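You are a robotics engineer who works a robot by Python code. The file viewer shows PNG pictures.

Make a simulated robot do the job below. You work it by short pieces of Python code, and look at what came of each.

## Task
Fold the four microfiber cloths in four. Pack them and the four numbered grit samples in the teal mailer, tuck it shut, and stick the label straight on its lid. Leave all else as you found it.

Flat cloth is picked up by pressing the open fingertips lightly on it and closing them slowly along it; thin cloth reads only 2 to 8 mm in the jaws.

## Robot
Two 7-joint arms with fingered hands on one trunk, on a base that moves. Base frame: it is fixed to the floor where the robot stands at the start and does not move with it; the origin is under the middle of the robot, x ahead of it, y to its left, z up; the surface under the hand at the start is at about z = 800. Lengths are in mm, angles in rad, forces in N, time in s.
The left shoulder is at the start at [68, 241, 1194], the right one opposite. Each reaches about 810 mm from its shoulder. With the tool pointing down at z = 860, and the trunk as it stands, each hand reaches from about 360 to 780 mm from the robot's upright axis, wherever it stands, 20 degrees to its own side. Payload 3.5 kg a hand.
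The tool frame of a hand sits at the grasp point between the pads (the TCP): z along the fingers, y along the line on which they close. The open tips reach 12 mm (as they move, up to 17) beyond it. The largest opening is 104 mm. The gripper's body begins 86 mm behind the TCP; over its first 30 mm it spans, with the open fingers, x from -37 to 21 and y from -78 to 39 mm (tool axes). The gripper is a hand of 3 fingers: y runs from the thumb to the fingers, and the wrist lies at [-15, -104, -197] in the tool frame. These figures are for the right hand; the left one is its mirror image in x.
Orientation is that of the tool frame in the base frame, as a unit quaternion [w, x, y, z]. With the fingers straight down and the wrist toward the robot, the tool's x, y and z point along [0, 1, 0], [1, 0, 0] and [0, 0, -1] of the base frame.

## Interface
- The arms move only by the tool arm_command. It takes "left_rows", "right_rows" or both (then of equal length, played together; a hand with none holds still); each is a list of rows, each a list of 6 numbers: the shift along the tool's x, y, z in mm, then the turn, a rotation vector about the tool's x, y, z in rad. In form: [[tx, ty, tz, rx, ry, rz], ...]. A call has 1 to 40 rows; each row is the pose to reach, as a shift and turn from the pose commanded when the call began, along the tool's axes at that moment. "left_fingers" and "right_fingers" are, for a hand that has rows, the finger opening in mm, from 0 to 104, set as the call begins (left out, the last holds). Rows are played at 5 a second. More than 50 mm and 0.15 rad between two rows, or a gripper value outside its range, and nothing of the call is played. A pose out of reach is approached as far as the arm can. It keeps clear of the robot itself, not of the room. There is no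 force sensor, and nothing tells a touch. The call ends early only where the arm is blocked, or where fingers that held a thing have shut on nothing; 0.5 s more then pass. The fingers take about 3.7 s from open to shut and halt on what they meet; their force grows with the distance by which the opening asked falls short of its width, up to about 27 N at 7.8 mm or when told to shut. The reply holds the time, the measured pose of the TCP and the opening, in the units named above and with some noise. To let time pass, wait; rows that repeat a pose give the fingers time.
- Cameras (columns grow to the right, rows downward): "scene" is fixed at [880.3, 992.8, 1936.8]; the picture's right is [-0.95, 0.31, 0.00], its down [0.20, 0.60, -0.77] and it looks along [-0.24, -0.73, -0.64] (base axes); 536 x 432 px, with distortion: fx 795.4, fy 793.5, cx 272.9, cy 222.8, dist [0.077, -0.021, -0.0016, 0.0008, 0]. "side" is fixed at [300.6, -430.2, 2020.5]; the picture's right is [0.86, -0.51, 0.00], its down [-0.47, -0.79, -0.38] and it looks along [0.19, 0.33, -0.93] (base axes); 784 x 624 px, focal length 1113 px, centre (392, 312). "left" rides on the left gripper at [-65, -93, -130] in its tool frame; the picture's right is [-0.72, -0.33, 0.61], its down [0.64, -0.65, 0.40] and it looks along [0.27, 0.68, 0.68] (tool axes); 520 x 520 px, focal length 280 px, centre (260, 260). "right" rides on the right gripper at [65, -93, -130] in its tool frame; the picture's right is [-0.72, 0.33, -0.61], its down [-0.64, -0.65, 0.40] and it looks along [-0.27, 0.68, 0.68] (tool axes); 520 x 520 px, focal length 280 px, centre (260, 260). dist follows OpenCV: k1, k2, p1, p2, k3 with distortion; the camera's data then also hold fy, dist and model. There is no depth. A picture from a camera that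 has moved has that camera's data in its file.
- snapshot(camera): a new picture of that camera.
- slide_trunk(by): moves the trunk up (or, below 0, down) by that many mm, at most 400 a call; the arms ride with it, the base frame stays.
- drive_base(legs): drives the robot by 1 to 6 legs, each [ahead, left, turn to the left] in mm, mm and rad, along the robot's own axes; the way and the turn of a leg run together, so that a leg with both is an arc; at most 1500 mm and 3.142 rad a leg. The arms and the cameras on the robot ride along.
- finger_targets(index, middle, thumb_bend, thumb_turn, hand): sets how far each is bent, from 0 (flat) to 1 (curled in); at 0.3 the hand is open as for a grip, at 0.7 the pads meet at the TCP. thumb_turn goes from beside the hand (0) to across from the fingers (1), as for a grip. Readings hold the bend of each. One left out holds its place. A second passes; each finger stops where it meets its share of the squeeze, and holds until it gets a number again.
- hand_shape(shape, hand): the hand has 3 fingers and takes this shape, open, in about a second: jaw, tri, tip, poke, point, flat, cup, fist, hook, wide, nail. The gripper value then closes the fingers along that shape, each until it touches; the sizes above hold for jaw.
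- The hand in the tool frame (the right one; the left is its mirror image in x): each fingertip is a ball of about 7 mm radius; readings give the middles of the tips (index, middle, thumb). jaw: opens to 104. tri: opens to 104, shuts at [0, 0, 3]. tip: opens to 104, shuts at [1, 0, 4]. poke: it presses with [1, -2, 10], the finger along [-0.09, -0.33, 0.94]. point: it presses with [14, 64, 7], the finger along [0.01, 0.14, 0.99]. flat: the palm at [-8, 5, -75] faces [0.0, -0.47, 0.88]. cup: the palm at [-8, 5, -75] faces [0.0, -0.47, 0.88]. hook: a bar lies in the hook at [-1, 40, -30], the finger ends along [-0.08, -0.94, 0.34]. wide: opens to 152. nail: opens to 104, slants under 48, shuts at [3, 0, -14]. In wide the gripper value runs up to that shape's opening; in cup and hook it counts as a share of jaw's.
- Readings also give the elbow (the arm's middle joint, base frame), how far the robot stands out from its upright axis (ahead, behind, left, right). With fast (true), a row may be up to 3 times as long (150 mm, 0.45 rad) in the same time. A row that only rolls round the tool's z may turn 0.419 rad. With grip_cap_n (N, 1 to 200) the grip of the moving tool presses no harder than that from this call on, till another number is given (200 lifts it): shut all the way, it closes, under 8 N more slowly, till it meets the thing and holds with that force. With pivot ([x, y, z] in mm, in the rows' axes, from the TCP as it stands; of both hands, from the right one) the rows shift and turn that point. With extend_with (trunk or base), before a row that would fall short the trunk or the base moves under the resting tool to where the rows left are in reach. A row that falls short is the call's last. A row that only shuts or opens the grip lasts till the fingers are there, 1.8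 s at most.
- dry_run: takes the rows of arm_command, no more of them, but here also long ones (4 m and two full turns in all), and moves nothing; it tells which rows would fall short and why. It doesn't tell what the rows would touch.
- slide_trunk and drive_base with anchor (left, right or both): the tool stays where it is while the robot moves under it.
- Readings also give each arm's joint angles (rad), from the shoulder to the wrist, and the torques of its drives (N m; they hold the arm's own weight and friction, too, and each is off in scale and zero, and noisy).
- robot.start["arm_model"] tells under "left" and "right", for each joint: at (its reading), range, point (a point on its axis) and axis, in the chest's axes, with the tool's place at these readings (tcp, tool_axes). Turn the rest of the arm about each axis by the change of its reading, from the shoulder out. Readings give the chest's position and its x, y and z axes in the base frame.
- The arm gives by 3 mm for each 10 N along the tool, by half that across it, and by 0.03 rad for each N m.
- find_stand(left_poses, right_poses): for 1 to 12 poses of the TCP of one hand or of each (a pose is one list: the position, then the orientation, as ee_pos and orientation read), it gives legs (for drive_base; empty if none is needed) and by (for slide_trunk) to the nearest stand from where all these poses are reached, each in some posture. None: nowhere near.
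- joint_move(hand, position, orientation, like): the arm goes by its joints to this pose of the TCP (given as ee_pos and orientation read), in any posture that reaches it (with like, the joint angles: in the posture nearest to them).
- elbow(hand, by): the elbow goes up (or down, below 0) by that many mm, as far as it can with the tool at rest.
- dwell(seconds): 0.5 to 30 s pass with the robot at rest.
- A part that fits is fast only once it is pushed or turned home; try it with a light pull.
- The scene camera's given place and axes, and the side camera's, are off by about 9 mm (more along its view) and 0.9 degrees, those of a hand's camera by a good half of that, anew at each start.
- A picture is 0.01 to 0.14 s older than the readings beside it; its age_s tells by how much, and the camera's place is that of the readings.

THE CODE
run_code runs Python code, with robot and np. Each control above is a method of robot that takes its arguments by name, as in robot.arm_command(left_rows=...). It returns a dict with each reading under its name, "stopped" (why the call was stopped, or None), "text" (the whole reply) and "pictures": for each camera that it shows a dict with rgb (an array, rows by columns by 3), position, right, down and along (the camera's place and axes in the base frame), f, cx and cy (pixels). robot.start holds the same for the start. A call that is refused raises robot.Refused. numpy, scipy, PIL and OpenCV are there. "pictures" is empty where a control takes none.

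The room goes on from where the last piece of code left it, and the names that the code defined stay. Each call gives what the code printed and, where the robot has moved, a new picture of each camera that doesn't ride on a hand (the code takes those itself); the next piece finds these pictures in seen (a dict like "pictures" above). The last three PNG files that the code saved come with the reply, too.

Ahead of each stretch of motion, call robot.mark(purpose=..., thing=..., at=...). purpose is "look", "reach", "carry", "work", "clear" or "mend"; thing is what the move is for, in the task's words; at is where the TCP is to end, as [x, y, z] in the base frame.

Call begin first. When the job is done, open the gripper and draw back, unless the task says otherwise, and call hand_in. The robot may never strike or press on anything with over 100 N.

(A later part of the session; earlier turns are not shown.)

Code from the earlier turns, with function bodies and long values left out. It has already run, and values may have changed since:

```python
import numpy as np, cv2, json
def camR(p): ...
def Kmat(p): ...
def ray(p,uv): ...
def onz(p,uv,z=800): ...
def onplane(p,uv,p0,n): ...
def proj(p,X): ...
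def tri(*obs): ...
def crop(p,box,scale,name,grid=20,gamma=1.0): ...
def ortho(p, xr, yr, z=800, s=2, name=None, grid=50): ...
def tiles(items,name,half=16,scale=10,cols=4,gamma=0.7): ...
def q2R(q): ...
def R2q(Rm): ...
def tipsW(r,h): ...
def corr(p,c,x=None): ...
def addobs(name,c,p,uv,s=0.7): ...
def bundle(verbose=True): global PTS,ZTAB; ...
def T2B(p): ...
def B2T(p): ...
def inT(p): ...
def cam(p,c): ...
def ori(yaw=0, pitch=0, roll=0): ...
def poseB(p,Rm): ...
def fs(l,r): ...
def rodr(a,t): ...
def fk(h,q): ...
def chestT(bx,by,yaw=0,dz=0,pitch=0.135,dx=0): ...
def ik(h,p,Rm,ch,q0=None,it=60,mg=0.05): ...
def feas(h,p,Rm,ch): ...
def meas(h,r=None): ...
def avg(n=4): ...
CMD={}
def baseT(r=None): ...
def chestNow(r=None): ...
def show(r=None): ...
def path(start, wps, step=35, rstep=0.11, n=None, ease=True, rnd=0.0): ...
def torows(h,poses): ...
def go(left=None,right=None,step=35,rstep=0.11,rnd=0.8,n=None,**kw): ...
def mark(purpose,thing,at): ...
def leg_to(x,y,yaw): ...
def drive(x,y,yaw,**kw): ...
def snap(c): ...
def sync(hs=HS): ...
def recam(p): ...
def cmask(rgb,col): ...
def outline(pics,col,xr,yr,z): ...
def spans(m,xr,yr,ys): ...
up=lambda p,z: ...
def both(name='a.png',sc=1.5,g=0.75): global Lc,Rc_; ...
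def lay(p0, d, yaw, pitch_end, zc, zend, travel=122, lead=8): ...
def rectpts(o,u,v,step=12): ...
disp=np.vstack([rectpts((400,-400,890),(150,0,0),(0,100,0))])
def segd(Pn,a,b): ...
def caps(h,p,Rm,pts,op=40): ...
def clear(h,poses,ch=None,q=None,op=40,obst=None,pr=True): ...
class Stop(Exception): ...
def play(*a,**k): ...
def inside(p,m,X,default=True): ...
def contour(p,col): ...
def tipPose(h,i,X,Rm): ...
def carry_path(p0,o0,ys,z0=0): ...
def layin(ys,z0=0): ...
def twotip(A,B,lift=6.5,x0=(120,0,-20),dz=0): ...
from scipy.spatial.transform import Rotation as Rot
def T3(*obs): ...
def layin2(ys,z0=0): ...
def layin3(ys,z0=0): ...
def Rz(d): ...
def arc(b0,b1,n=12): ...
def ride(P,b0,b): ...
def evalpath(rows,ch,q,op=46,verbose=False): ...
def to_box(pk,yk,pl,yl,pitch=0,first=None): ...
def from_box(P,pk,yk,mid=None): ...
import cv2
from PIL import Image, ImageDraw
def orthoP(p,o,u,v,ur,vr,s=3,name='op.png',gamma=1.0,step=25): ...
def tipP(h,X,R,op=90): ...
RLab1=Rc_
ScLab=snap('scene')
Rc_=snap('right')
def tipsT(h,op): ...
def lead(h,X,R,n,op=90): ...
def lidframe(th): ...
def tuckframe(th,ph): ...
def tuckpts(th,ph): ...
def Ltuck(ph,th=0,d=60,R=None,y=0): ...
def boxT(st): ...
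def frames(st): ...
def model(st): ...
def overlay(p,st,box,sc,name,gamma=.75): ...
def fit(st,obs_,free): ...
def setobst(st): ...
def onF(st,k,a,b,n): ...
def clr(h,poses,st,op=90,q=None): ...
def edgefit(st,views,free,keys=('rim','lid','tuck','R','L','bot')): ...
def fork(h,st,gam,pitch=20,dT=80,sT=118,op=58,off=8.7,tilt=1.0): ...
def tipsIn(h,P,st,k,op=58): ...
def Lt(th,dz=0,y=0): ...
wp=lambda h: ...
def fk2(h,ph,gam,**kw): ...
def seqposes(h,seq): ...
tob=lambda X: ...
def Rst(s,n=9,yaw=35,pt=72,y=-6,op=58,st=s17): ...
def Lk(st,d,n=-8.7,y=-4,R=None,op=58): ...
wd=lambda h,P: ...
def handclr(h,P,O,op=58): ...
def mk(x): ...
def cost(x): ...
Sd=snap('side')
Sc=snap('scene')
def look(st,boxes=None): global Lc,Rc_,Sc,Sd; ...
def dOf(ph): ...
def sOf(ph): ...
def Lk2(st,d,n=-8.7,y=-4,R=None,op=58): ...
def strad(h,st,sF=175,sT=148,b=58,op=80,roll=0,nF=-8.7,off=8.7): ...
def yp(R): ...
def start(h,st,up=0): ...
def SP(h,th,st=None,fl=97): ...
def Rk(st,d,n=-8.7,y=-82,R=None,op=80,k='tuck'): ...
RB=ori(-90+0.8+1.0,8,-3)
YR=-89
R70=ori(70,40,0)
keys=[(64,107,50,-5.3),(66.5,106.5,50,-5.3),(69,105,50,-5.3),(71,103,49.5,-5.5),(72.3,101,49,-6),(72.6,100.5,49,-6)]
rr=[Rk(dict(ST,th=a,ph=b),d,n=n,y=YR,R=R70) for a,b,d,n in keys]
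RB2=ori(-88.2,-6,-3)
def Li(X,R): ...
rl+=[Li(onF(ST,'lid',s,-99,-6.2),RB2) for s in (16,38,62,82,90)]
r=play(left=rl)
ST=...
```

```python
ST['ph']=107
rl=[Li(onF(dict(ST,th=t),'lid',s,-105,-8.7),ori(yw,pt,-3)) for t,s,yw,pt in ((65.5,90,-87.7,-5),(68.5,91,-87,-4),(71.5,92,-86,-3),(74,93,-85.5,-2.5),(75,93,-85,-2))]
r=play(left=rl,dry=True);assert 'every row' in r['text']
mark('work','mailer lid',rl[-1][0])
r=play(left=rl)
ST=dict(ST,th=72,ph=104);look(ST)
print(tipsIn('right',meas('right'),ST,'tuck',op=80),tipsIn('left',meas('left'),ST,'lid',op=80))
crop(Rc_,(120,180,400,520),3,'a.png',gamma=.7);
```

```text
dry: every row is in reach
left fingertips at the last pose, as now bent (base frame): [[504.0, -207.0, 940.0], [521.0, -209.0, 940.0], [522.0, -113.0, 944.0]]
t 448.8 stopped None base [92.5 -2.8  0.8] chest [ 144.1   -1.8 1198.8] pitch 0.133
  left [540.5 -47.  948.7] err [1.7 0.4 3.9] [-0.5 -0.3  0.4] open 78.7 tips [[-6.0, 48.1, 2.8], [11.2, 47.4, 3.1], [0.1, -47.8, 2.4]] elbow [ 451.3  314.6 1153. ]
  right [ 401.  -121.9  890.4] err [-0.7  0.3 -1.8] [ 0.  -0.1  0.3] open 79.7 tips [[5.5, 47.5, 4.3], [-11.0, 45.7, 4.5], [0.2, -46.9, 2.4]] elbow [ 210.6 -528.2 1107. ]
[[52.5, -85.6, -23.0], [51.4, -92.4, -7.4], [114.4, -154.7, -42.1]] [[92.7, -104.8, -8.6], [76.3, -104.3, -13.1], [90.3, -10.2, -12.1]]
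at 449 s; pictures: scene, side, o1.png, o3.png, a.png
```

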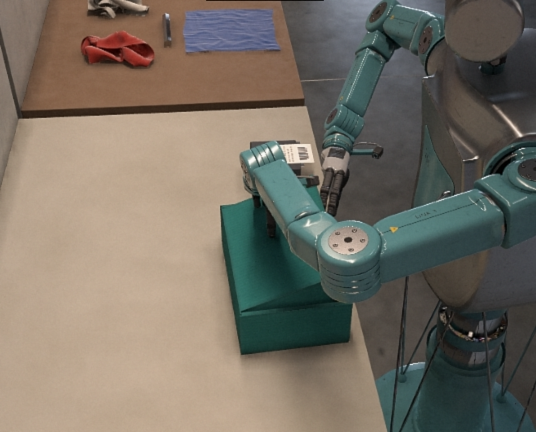

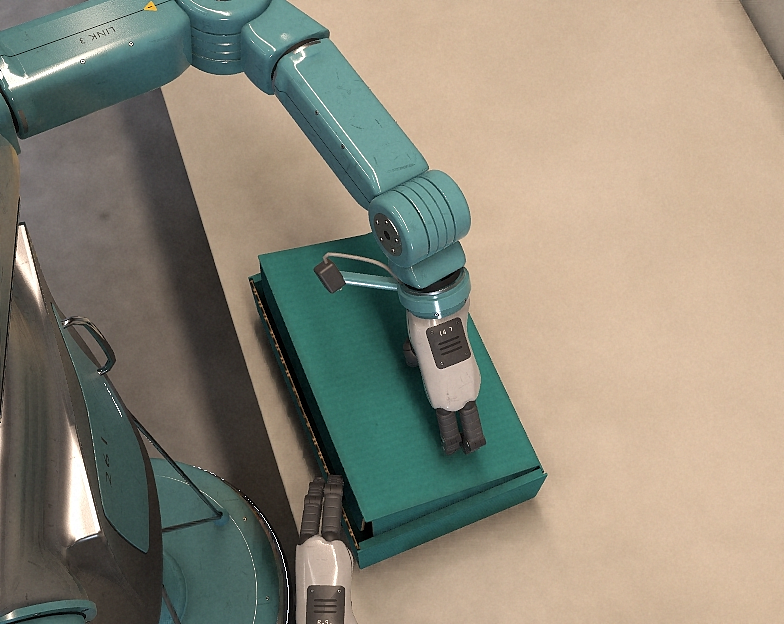

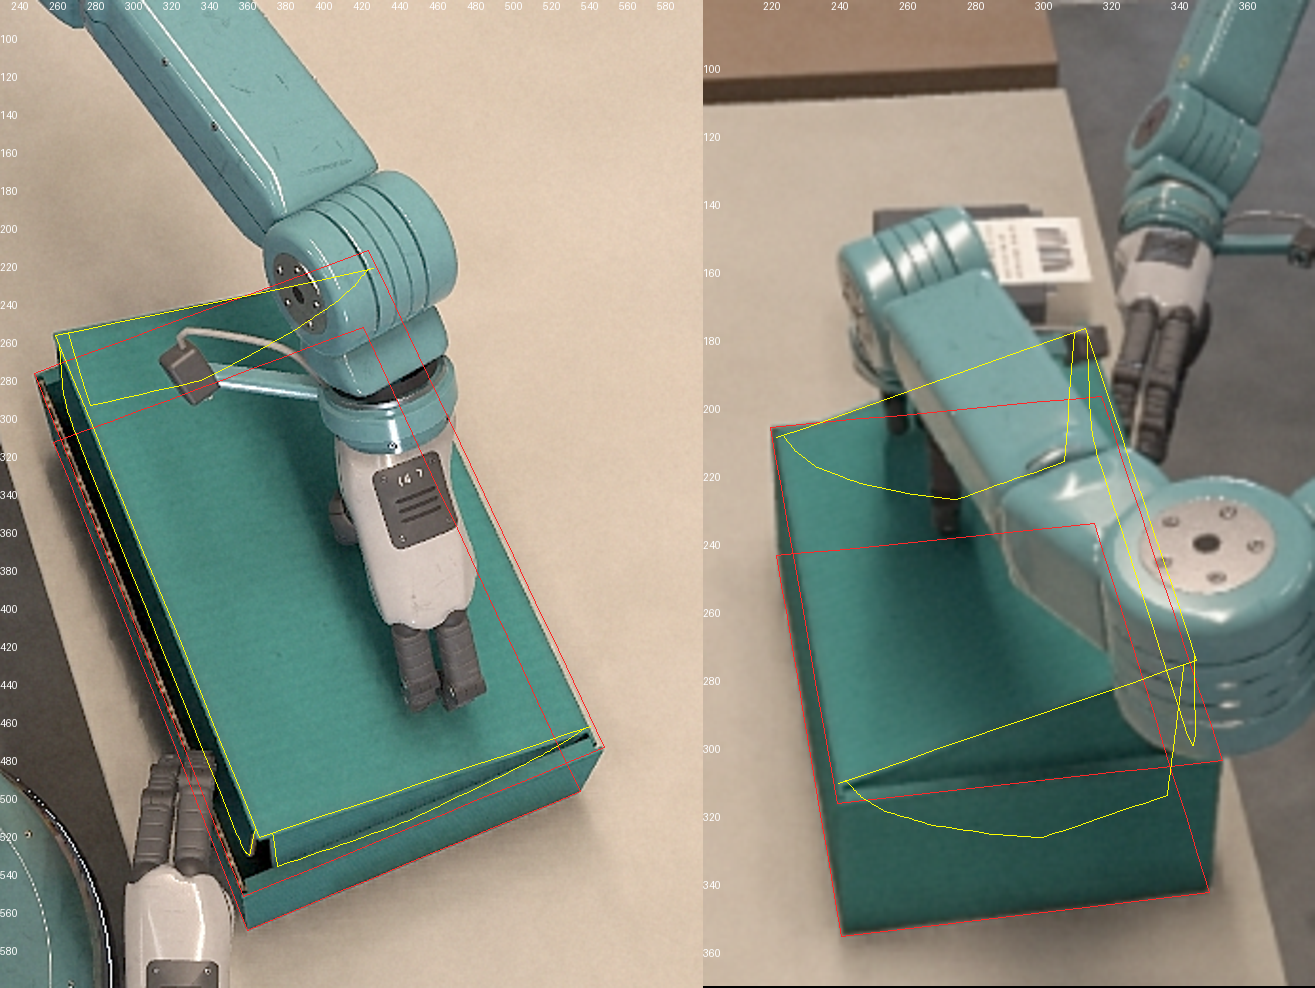

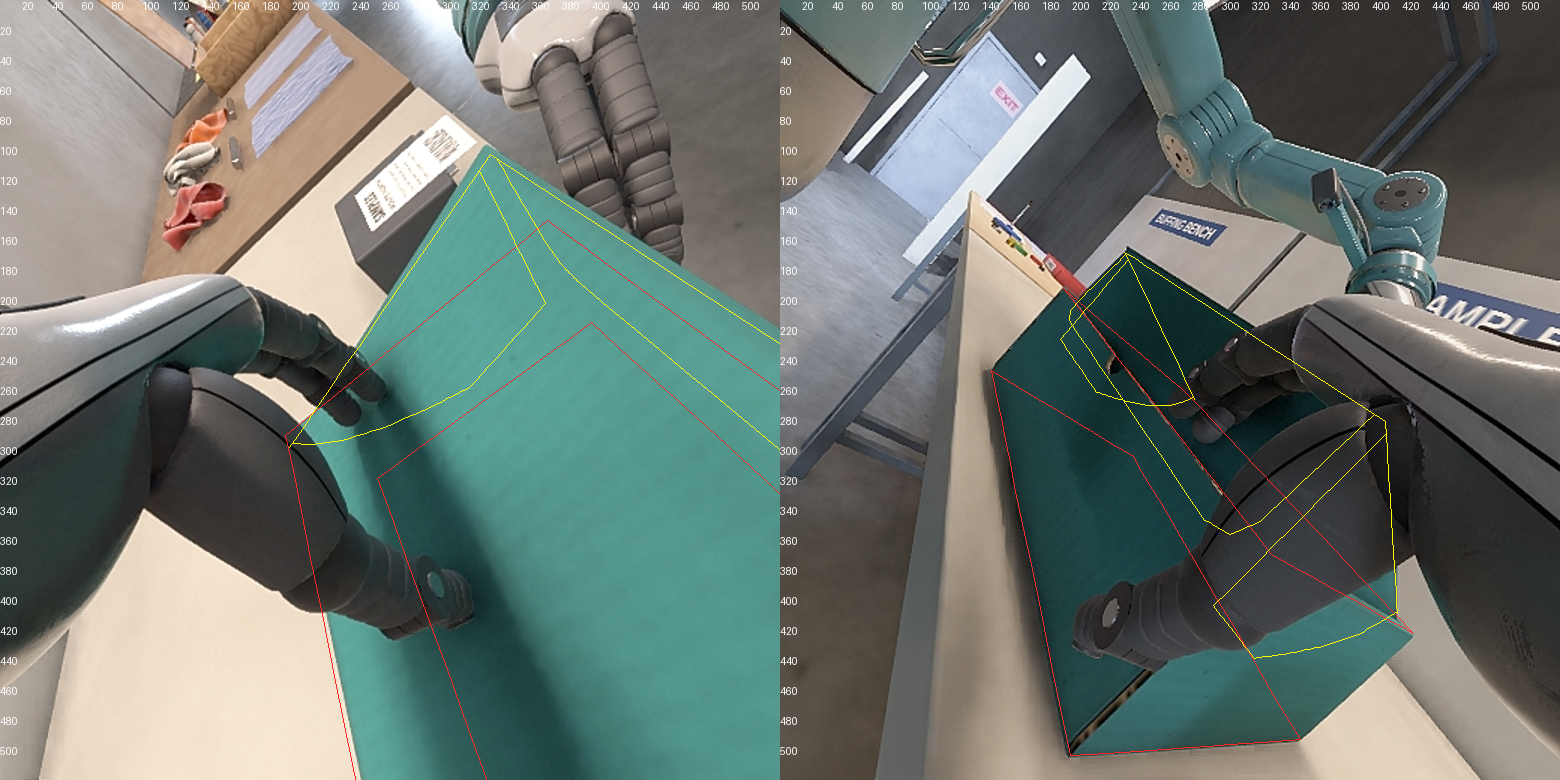

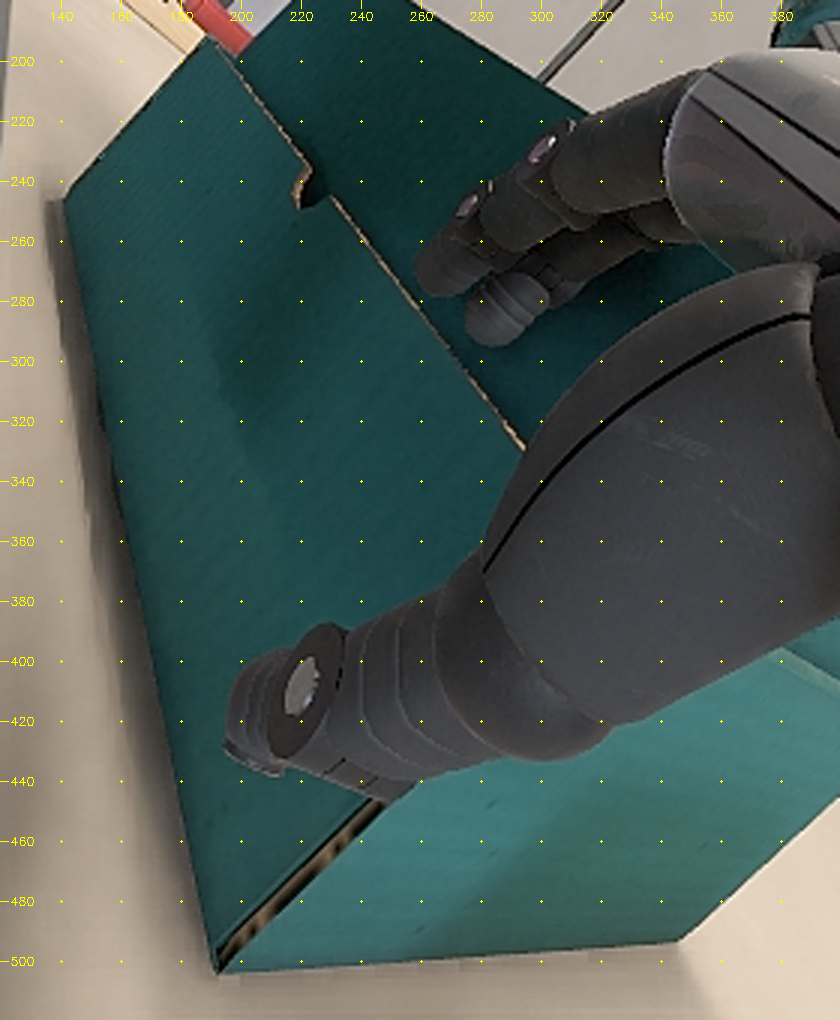

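```python
rl=[Li(onF(dict(ST,th=t),'lid',93,-105,-8.7),ori(-85,pt,-3)) for t,pt in ((75,-2),(76,-2),(79,-1.5),(83,-1),(87,-.5),(90,0),(92,0),(92.5,0))]
P0=CMD['right']
rr=[(P0[0]+np.array(d),P0[1]) for d in ((-5,0,0),(-13,0,1),(-22,0,3),(-28,-1,5),(-30,-2,6),(-30,-2,6),(-30,-2,6),(-30,-2,6))]
print([round(wd('right',p)) for p in rr])
r=play(left=rl,right=rr,dry=True);assert 'every row' in r['text']
mark('work','mailer lid',rl[-1][0])
r=play(left=rl,right=rr)
ST=dict(ST,th=90,ph=90);look(ST)
print(tipsIn('left',meas('left'),ST,'lid',op=80))
crop(Rc_,(120,150,440,520),2.7,'a.png',gamma=.7);
```

```text
[290, 284, 278, 273, 271, 271, 271, 271]
dry: every row is in reach
left fingertips at the last pose, as now bent (base frame): [[498.0, -207.0, 912.0], [515.0, -208.0, 912.0], [516.0, -112.0, 913.0]]
right fingertips at the last pose, as now bent (base frame): [[352.0, -164.0, 925.0], [366.0, -174.0, 925.0], [318.0, -230.0, 865.0]]
t 451.3 stopped None base [92.5 -2.7  0.8] chest [ 144.3   -1.5 1198.1] pitch 0.134
  left [533.3 -48.  918.9] err [ 0.3 -0.3  3.6] [-0.6 -0.2 -0.1] open 79.2 tips [[-6.4, 47.6, 4.6], [10.9, 45.9, 4.6], [0.7, -47.2, 3.5]] elbow [ 448.  320. 1136.]
  right [ 371.7 -123.4  897.8] err [ 0.   0.8 -0.4] [ 0.  -0.   0.1] open 80.2 tips [[5.5, 47.5, 4.3], [-11.2, 46.9, 3.9], [0.2, -46.9, 2.4]] elbow [ 192.5 -534.2 1119. ]
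[[93.1, -105.3, -8.7], [76.2, -105.0, -7.9], [88.9, -10.7, -7.9]]
at 451 s; pictures: scene, side, o1.png, o3.png, a.png
```

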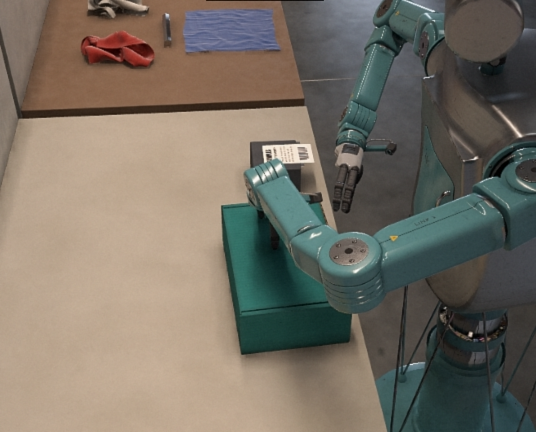

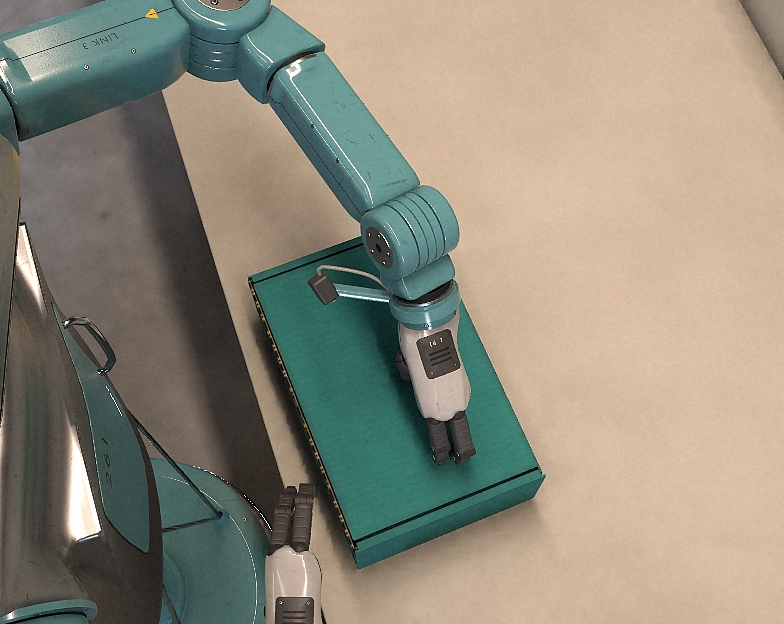

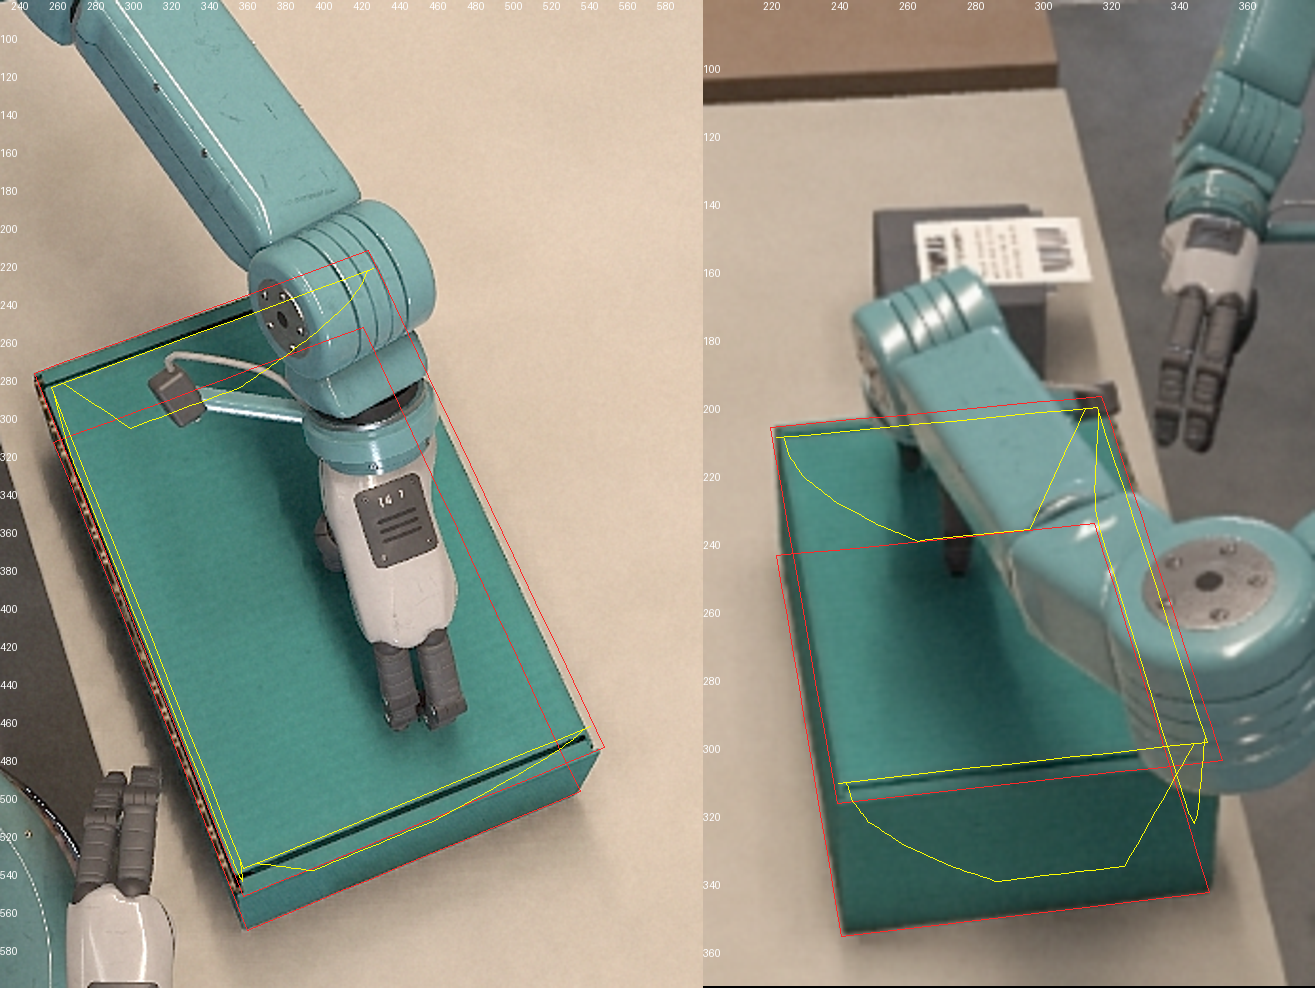

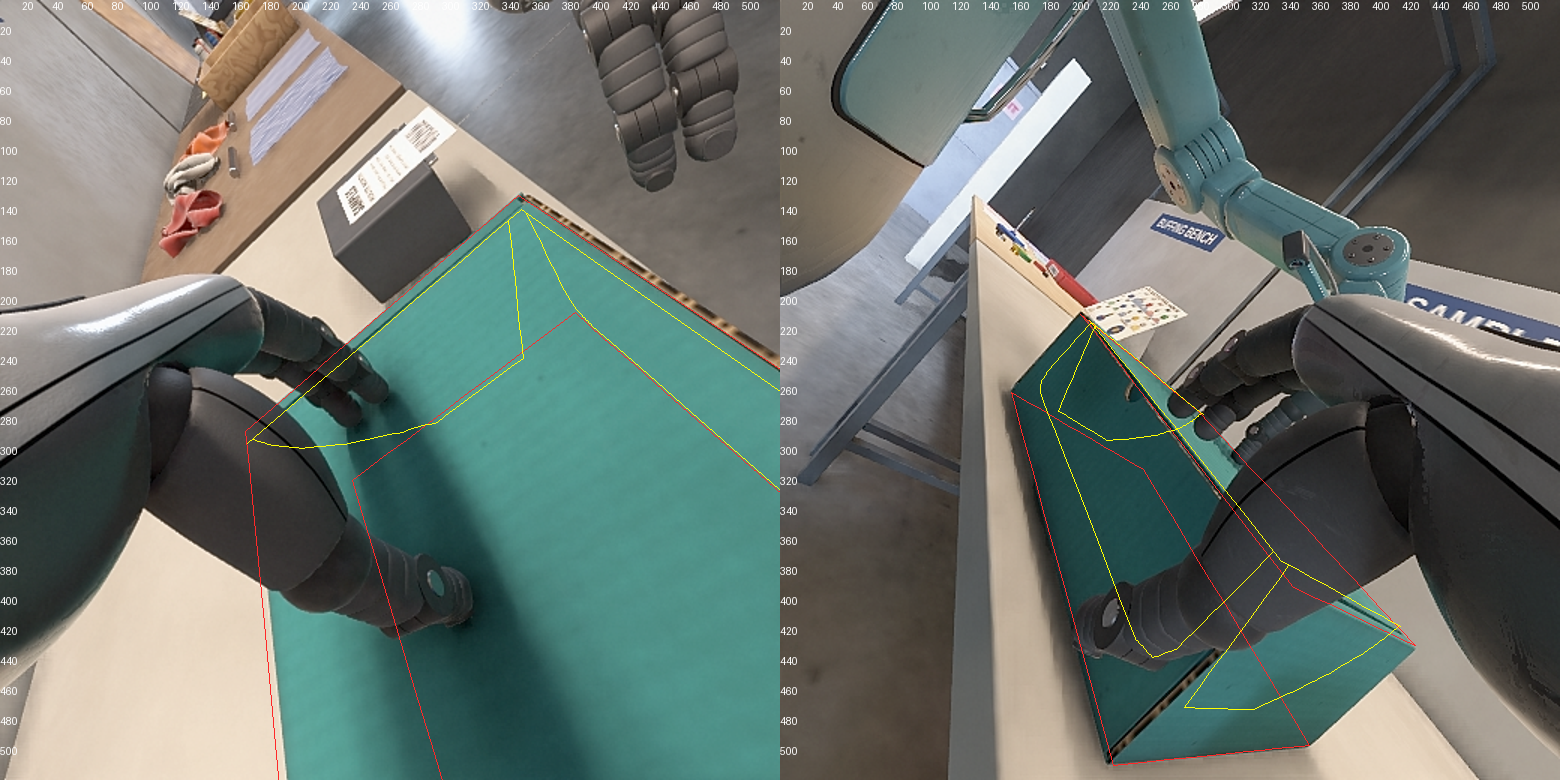

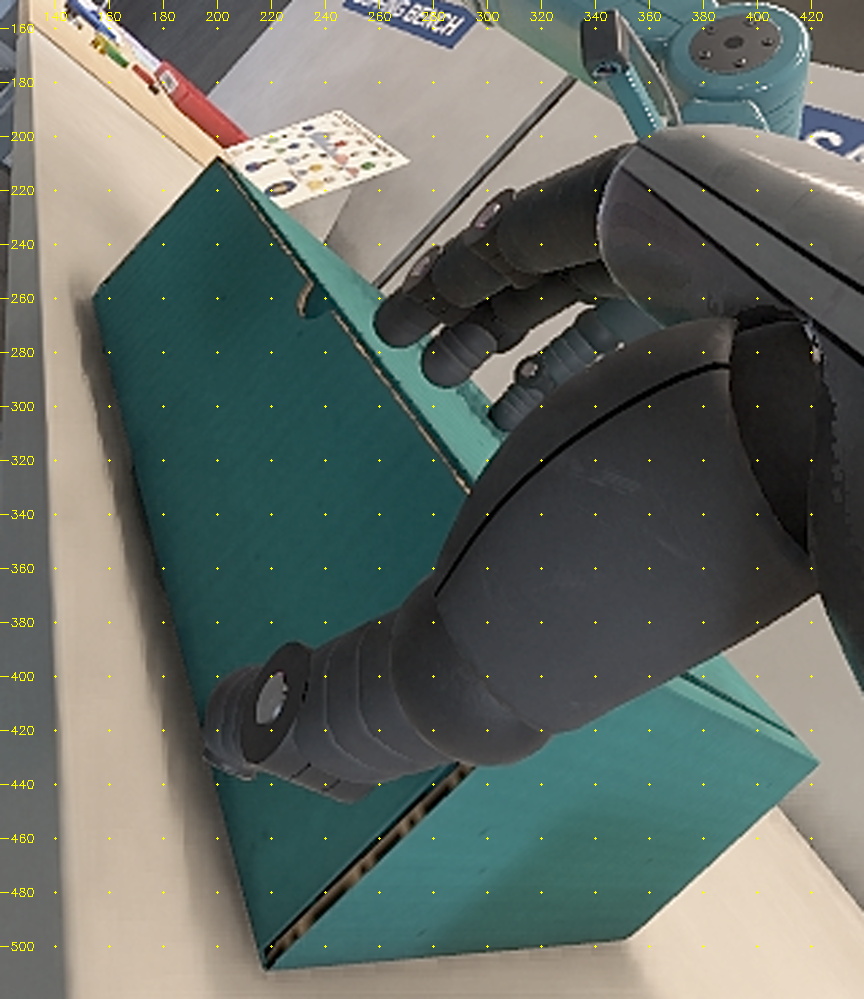

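```python
print('strip',[np.round(onz(RLab1,uv,z),1) for uv in ((155.5,221.5),(142,328),(163,222),(152,328)) for z in (866,872)])
print('strip tri',tri((RLab1,(155.5,221.5)),(ScLab,(303.3,166))))
print('disp top FL',tri((RLab1,(164.5,217.5)),(ScLab,(300,168.8))),'BL',tri((RLab1,(259,245)),(ScLab,(253,170.6))))
print('lid centre',onF(ST,'lid',99,0,0))
print(disp.min(0),disp.max(0))
```

```text
strip [array([ 433.6, -303.5,  866. ]), array([ 432.2, -308. ,  872. ]), array([ 432.1, -406.3,  866. ]), array([ 430.8, -408.1,  872. ]), array([ 440.5, -301.6,  866. ]), array([ 439. , -306.3,  872. ]), array([ 439.5, -405.7,  866. ]), array([ 438. , -407.5,  872. ])]
strip tri (array([ 432.3, -309.9,  874.3]), [0.7, 0.7])
disp top FL (array([ 440.6, -301.5,  873. ]), [0.9, 0.9]) BL (array([ 548.2, -302.7,  873.7]), [0.4, 0.4])
lid centre [518.3   9.3 907.3]
[ 400. -400.  890.] [ 550. -300.  890.]
at 451 s; pictures: none, as the robot has not moved
```

```python
edge=np.array([[373+dx,y,z] for y in np.arange(-700,300,15) for dx,z in ((0,801),(0,775),(25,801),(60,801))],float)
dispP=np.array([[x,y,z] for x in (441,470,510,548) for y in np.linspace(-415,-302,8) for z in (810,840,873)]+[[432,y,874] for y in np.linspace(-408,-310,8)],float)
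def labPoses(psi,tilt=17):
    R=ori(psi-0.5,90); pin=(np.array([414.5,-359,876.3]),R); pre=(pin[0]-45*R[:,2],R)
    up=(np.array([395,-359,945.]),ori(psi,90)); 
    Rp=Rot.from_euler('z',3.8,degrees=True).as_matrix()@Rot.from_euler('y',tilt,degrees=True).as_matrix()@ori(psi,90)
    pl=(onF(ST,'lid',147,0,-31),Rp); ab=(pl[0]+np.array([0,0,35.]),Rp)
    return pre,pin,up,ab,pl
for psi in (10,20,30,40):
    pre,pin,up,ab,pl=labPoses(psi)
    seq=[((362,-250,890),ori((70+psi)/2,68)),pre,pin,up,ab,pl]
    rows_=path(CMD['right'],seq,step=45,rstep=.15,n=36,ease=False)
    r=robot.dry_run(right_rows=torows('right',rows_)); print(psi,r['text'][:420])
    O=setobst(ST);O['edge']=edge;O['disp']=dispP
    c=clear('right',rows_,op=30,obst=O,pr=False); print({k:v for k,v in c[0].items()},round(c[1],1),np.round(c[2],2),np.round(c[3][3]))
```

```text
10 right hand would fall short: row 34, 35 (row 34: the arm would meet the robot's body; short by 24.0 mm and 0.017 rad; another posture of the arm reaches the last pose; with extend_with the robot looks for a place from which the rows are in reach)
right fingertips at the last pose, as now bent (base frame): [[478.0, -90.0, 982.0], [478.0, -107.0, 982.0], [450.0, -92.0, 892.0]]
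{'walls': (-6, 'thumb2', 35), 'disp': (12, 'thumb', 17), 'lid': (-11, 'thumb2', 35), 'tuck': (-9, 'thumb2', 35), 'R': (22, 'thumb', 28), 'L': (133, 'cam', 34), 'edge': (23, 'thumb2', 16)} 0.2 [-0.1  0.2 -0.9  2.   1.1  0.8 -1.2] [ 103. -288.  903.]
20 every row is in reach
right fingertips at the last pose, as now bent (base frame): [[477.0, -89.0, 983.0], [480.0, -106.0, 981.0], [450.0, -91.0, 892.0]]
{'walls': (-6, 'thumb2', 35), 'disp': (13, 'thumb', 16), 'lid': (-9, 'thumb2', 35), 'tuck': (-9, 'thumb2', 35), 'R': (22, 'thumb2', 28), 'L': (137, 'thumb', 35), 'edge': (24, 'thumb2', 15)} 0.2 [-0.1  0.3 -0.9  2.   1.1  0.7 -1.1] [ 119. -322.  907.]
30 every row is in reach
right fingertips at the last pose, as now bent (base frame): [[476.0, -89.0, 983.0], [482.0, -104.0, 981.0], [449.0, -91.0, 892.0]]
{'walls': (-6, 'thumb2', 35), 'disp': (14, 'thumb', 16), 'lid': (-11, 'thumb2', 35), 'tuck': (-10, 'thumb2', 35), 'R': (20, 'thumb2', 28), 'L': (137, 'thumb', 35), 'edge': (22, 'thumb2', 15)} 0.2 [-0.   0.5 -0.9  2.   1.   0.6 -0.8] [ 140. -351.  914.]
40 every row is in reach
right fingertips at the last pose, as now bent (base frame): [[474.0, -89.0, 984.0], [483.0, -103.0, 980.0], [449.0, -90.0, 892.0]]
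{'walls': (-7, 'thumb2', 35), 'disp': (12, 'thumb', 15), 'lid': (-11, 'thumb2', 35), 'tuck': (-11, 'thumb2', 35), 'R': (17, 'thumb2', 28), 'L': (136, 'thumb', 35), 'edge': (20, 'thumb2', 14)} 0.2 [ 0.1  0.5 -0.9  2.   0.9  0.6 -0.5] [ 165. -376.  924.]
at 451 s; pictures: scene, side
```

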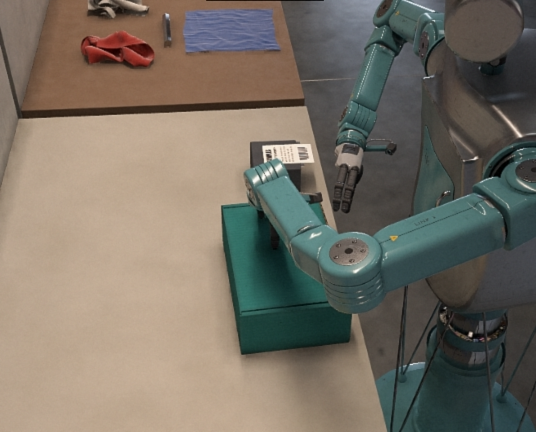

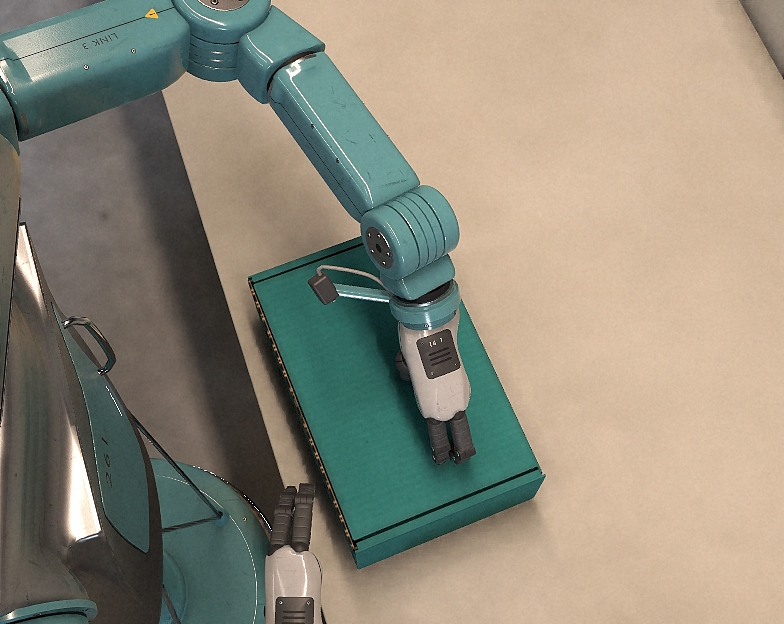

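```python
PSI=25
pre,pin,up,ab,pl=labPoses(PSI)
N=16
rr=path(CMD['right'],[((362,-255,892),ori(46,68)),pre],step=30,rstep=.1,n=N,rnd=1.5)
LW=(np.array([552,135,990.]),ori(-85,-5,-3))
rl=path(CMD['left'],[(CMD['left'][0]+np.array([0,3,28]),CMD['left'][1]),LW],step=22,n=12,rnd=.6)
O=setobst(ST);O['edge']=edge;O['disp']=dispP;O['label']=np.array([[x,y,876] for x in (406.6,420) for y in np.linspace(-397,-321,8)],float)
print(clear('right',rr[:6],op=80,obst=O,pr=False)[0]);print(clear('right',rr,op=44,obst=O,pr=False)[0])
r=play(left=list(rl),right=list(rr),dry=True);assert 'every row' in r['text']
mark('reach','label',pre[0])
r=play(left=list(rl),right=list(rr),rf=36)
look(ST)
```

```text
{'walls': (26, 'fing', 0), 'disp': (93, 'wrist', 1), 'lid': (29, 'fing', 0), 'tuck': (29, 'fing', 0), 'R': (41, 'fing', 2), 'L': (236, 'fing', 0), 'edge': (46, 'thumb', 5), 'label': (74, 'wrist', 1)}
{'walls': (27, 'fing', 0), 'disp': (48, 'fing', 15), 'lid': (31, 'fing', 0), 'tuck': (31, 'fing', 0), 'R': (42, 'fing', 2), 'L': (248, 'fing', 0), 'edge': (26, 'thumb2', 15), 'label': (27, 'fing', 15)}
dry: every row is in reach
left fingertips at the last pose, as now bent (base frame): [[556.0, -31.0, 983.0], [573.0, -32.0, 982.0], [574.0, 61.0, 991.0]]
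right fingertips at the last pose, as now bent (base frame): [[287.0, -442.0, 924.0], [291.0, -458.0, 924.0], [288.0, -448.0, 829.0]]
t 454.9 stopped None base [92.5 -2.7  0.8] chest [ 144.2   -1.9 1198.9] pitch 0.133
  left [552.  135.1 990.3] err [-0.   0.1  0.3] [-0.2 -0.1 -0. ] open 79.7 tips [[-6.4, 47.6, 4.6], [10.9, 47.7, 3.7], [0.7, -47.2, 3.5]] elbow [ 388.5  438.  1177. ]
  right [ 373.8 -378.   876.5] err [ 0.2 -0.4  0.2] [0.  0.1 0.2] open 34.6 tips [[5.9, 25.3, 3.9], [-10.6, 24.7, 4.3], [-0.7, -26.3, 3.0]] elbow [ 129.7 -499.8 1042. ]
at 455 s; pictures: scene, side, o1.png, o3.png
```

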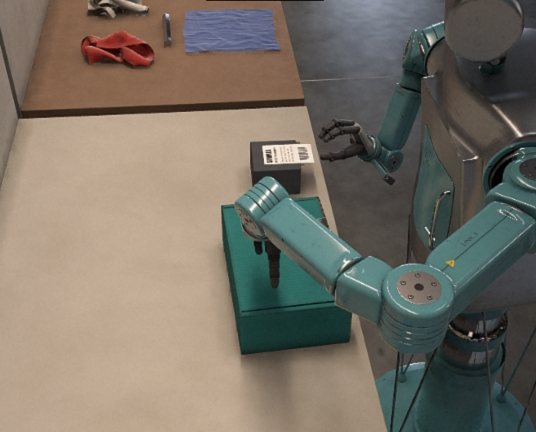

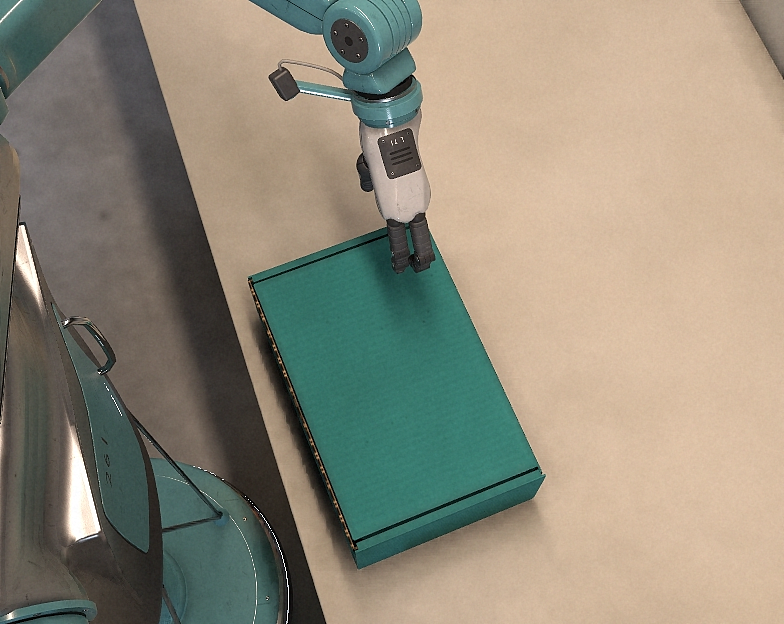

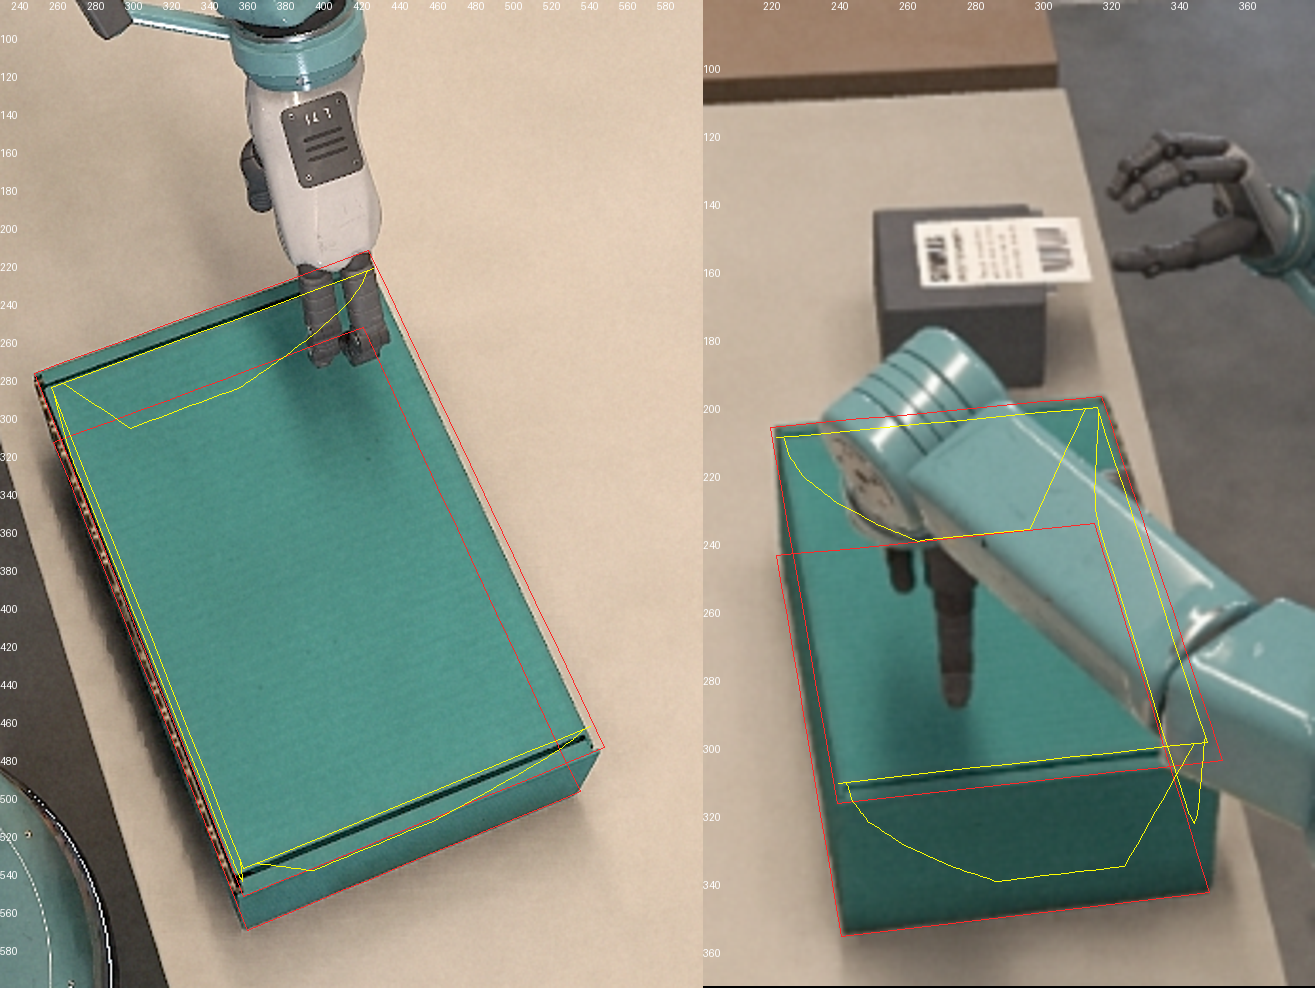

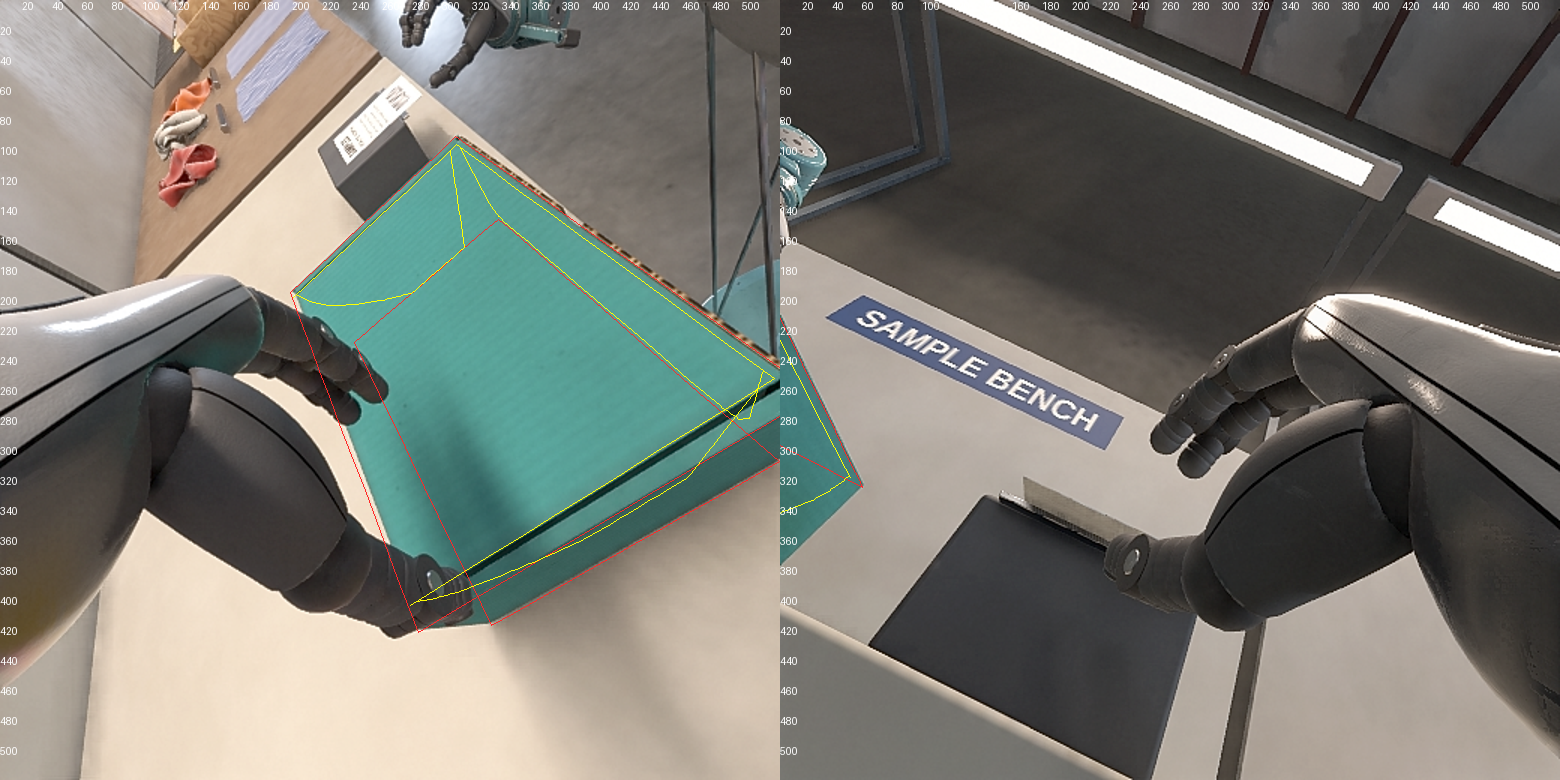

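```python
RLab2=Rc_
c=crop(Rc_,(130,290,260,390),8,None,grid=10,gamma=.7)
for X,col in (((406.6,-321.2,876),(255,0,0)),((406.2,-396.8,876),(255,0,0)),((432.3,-309.9,874.3),(0,255,0)),((440.6,-301.5,873),(0,255,255))):
    u,v=np.array(proj(Rc_,np.array([X]))).reshape(-1)[:2]; print(u,v); cv2.circle(c,(int((u-130+.5)*8),int((v-290+.5)*8)),4,col,1)
Image.fromarray(c).save('a.png')
```

```text
161.84886340907565 315.862654034418
265.40869874782663 364.2447164998554
146.4792646453078 328.4357340673622
135.79248768275178 330.1813518124441
at 455 s; pictures: a.png
```

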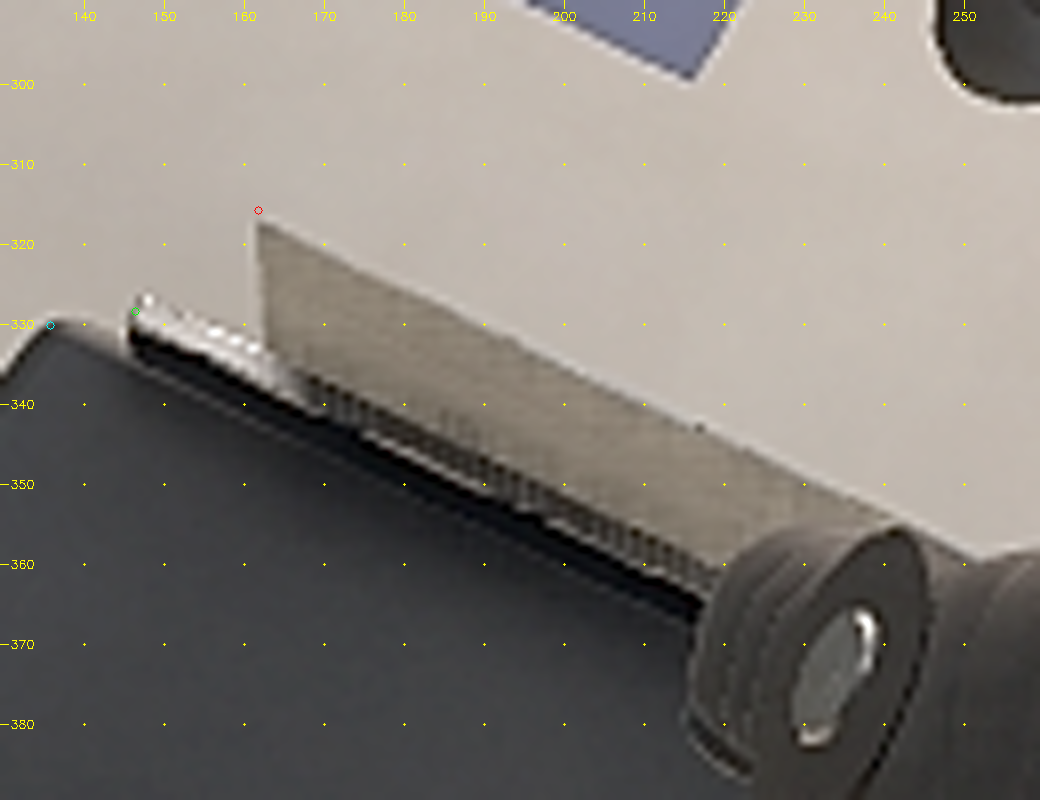

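```python
pin=(np.array([414.3,-359,875.9]),pin[1])
mark('reach','label',pin[0])
r=play(right=path(CMD['right'],[pin],n=5),rf=20)
r=play(right=[pin],rf=0,grip_cap_n=12)
print(r['text'][:300])
Rc_=snap('right');Sc=snap('scene');Lc=snap('left')
A=crop(Rc_,(130,200,390,460),3,None,gamma=.7);B=crop(Sc,(240,105,370,205),6,None)
I=Image.new('RGB',(1560,780));I.paste(Image.fromarray(A),(0,0));I.paste(Image.fromarray(B),(780,0));I.save('a.png')
```

```text
t 456.4 stopped None base [92.5 -2.7  0.8] chest [ 144.2   -1.8 1198.9] pitch 0.133
  left [552.  135.1 990.3] err [-0.   0.1  0.3] [-0.2 -0.1 -0. ] open 79.7 tips [[-6.4, 47.6, 4.6], [10.9, 47.7, 3.7], [0.7, -47.2, 3.5]] elbow [ 388.5  438.  1177. ]
  right [ 414.4 -358.5  876.4] err [0.1 0.5 0.5] [0.  0.1 0.2] open 17.0 tips [[6.6, 16.1, 3.8], [-10.5, 16.7, 3.6], [1.3, -16.2, 2.8]] elbow [ 140.8 -494.3 1031. ]
t 457.7 stopped None base [92.5 -2.7  0.8] chest [ 144.2   -1.9 1198.9] pitch 0.133
  left [552.  135.1 990.3] err [-0.   0.1  0.3] [-0.2 -0.1 -0. ] open 79.7 tips [[-6.4, 47.6, 4.6], [10.9, 47.7, 3.7], [0.7, -47.2, 3.5]] elbow [ 388.5  438.  1177. ]
  right [ 414.1 -358.8  876.4] err [-0.2  0.2  0.5] [0.1 0.2 0.2] open 0.0 tips [[6.3, 4.3, 5.3], [-11.3, 6.1, 2.4], [-0.4, -6.0, 3.0]] elbow [ 140.8 -494.3 1031. ]
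t: 457.7
left_ee_pos: [568.1, 14.2, 990.3]
left_orientation: [-0.043, 0.997, -0.063, -0.023]
left_opening: 79.7
left_shape: jaw
left_bend: [0.39, 0.39, 0.4, 0.99]
left_fingertips: [[-6.4, 47.6, 4.6], [10.9, 47.7, 3.7], [0.7, -47.2, 3.5]]
left_joint angles: [1.606, 0.801, -1.447, 1.789, 1.845, -1.173
at 458 s; pictures: scene, side, a.png
```

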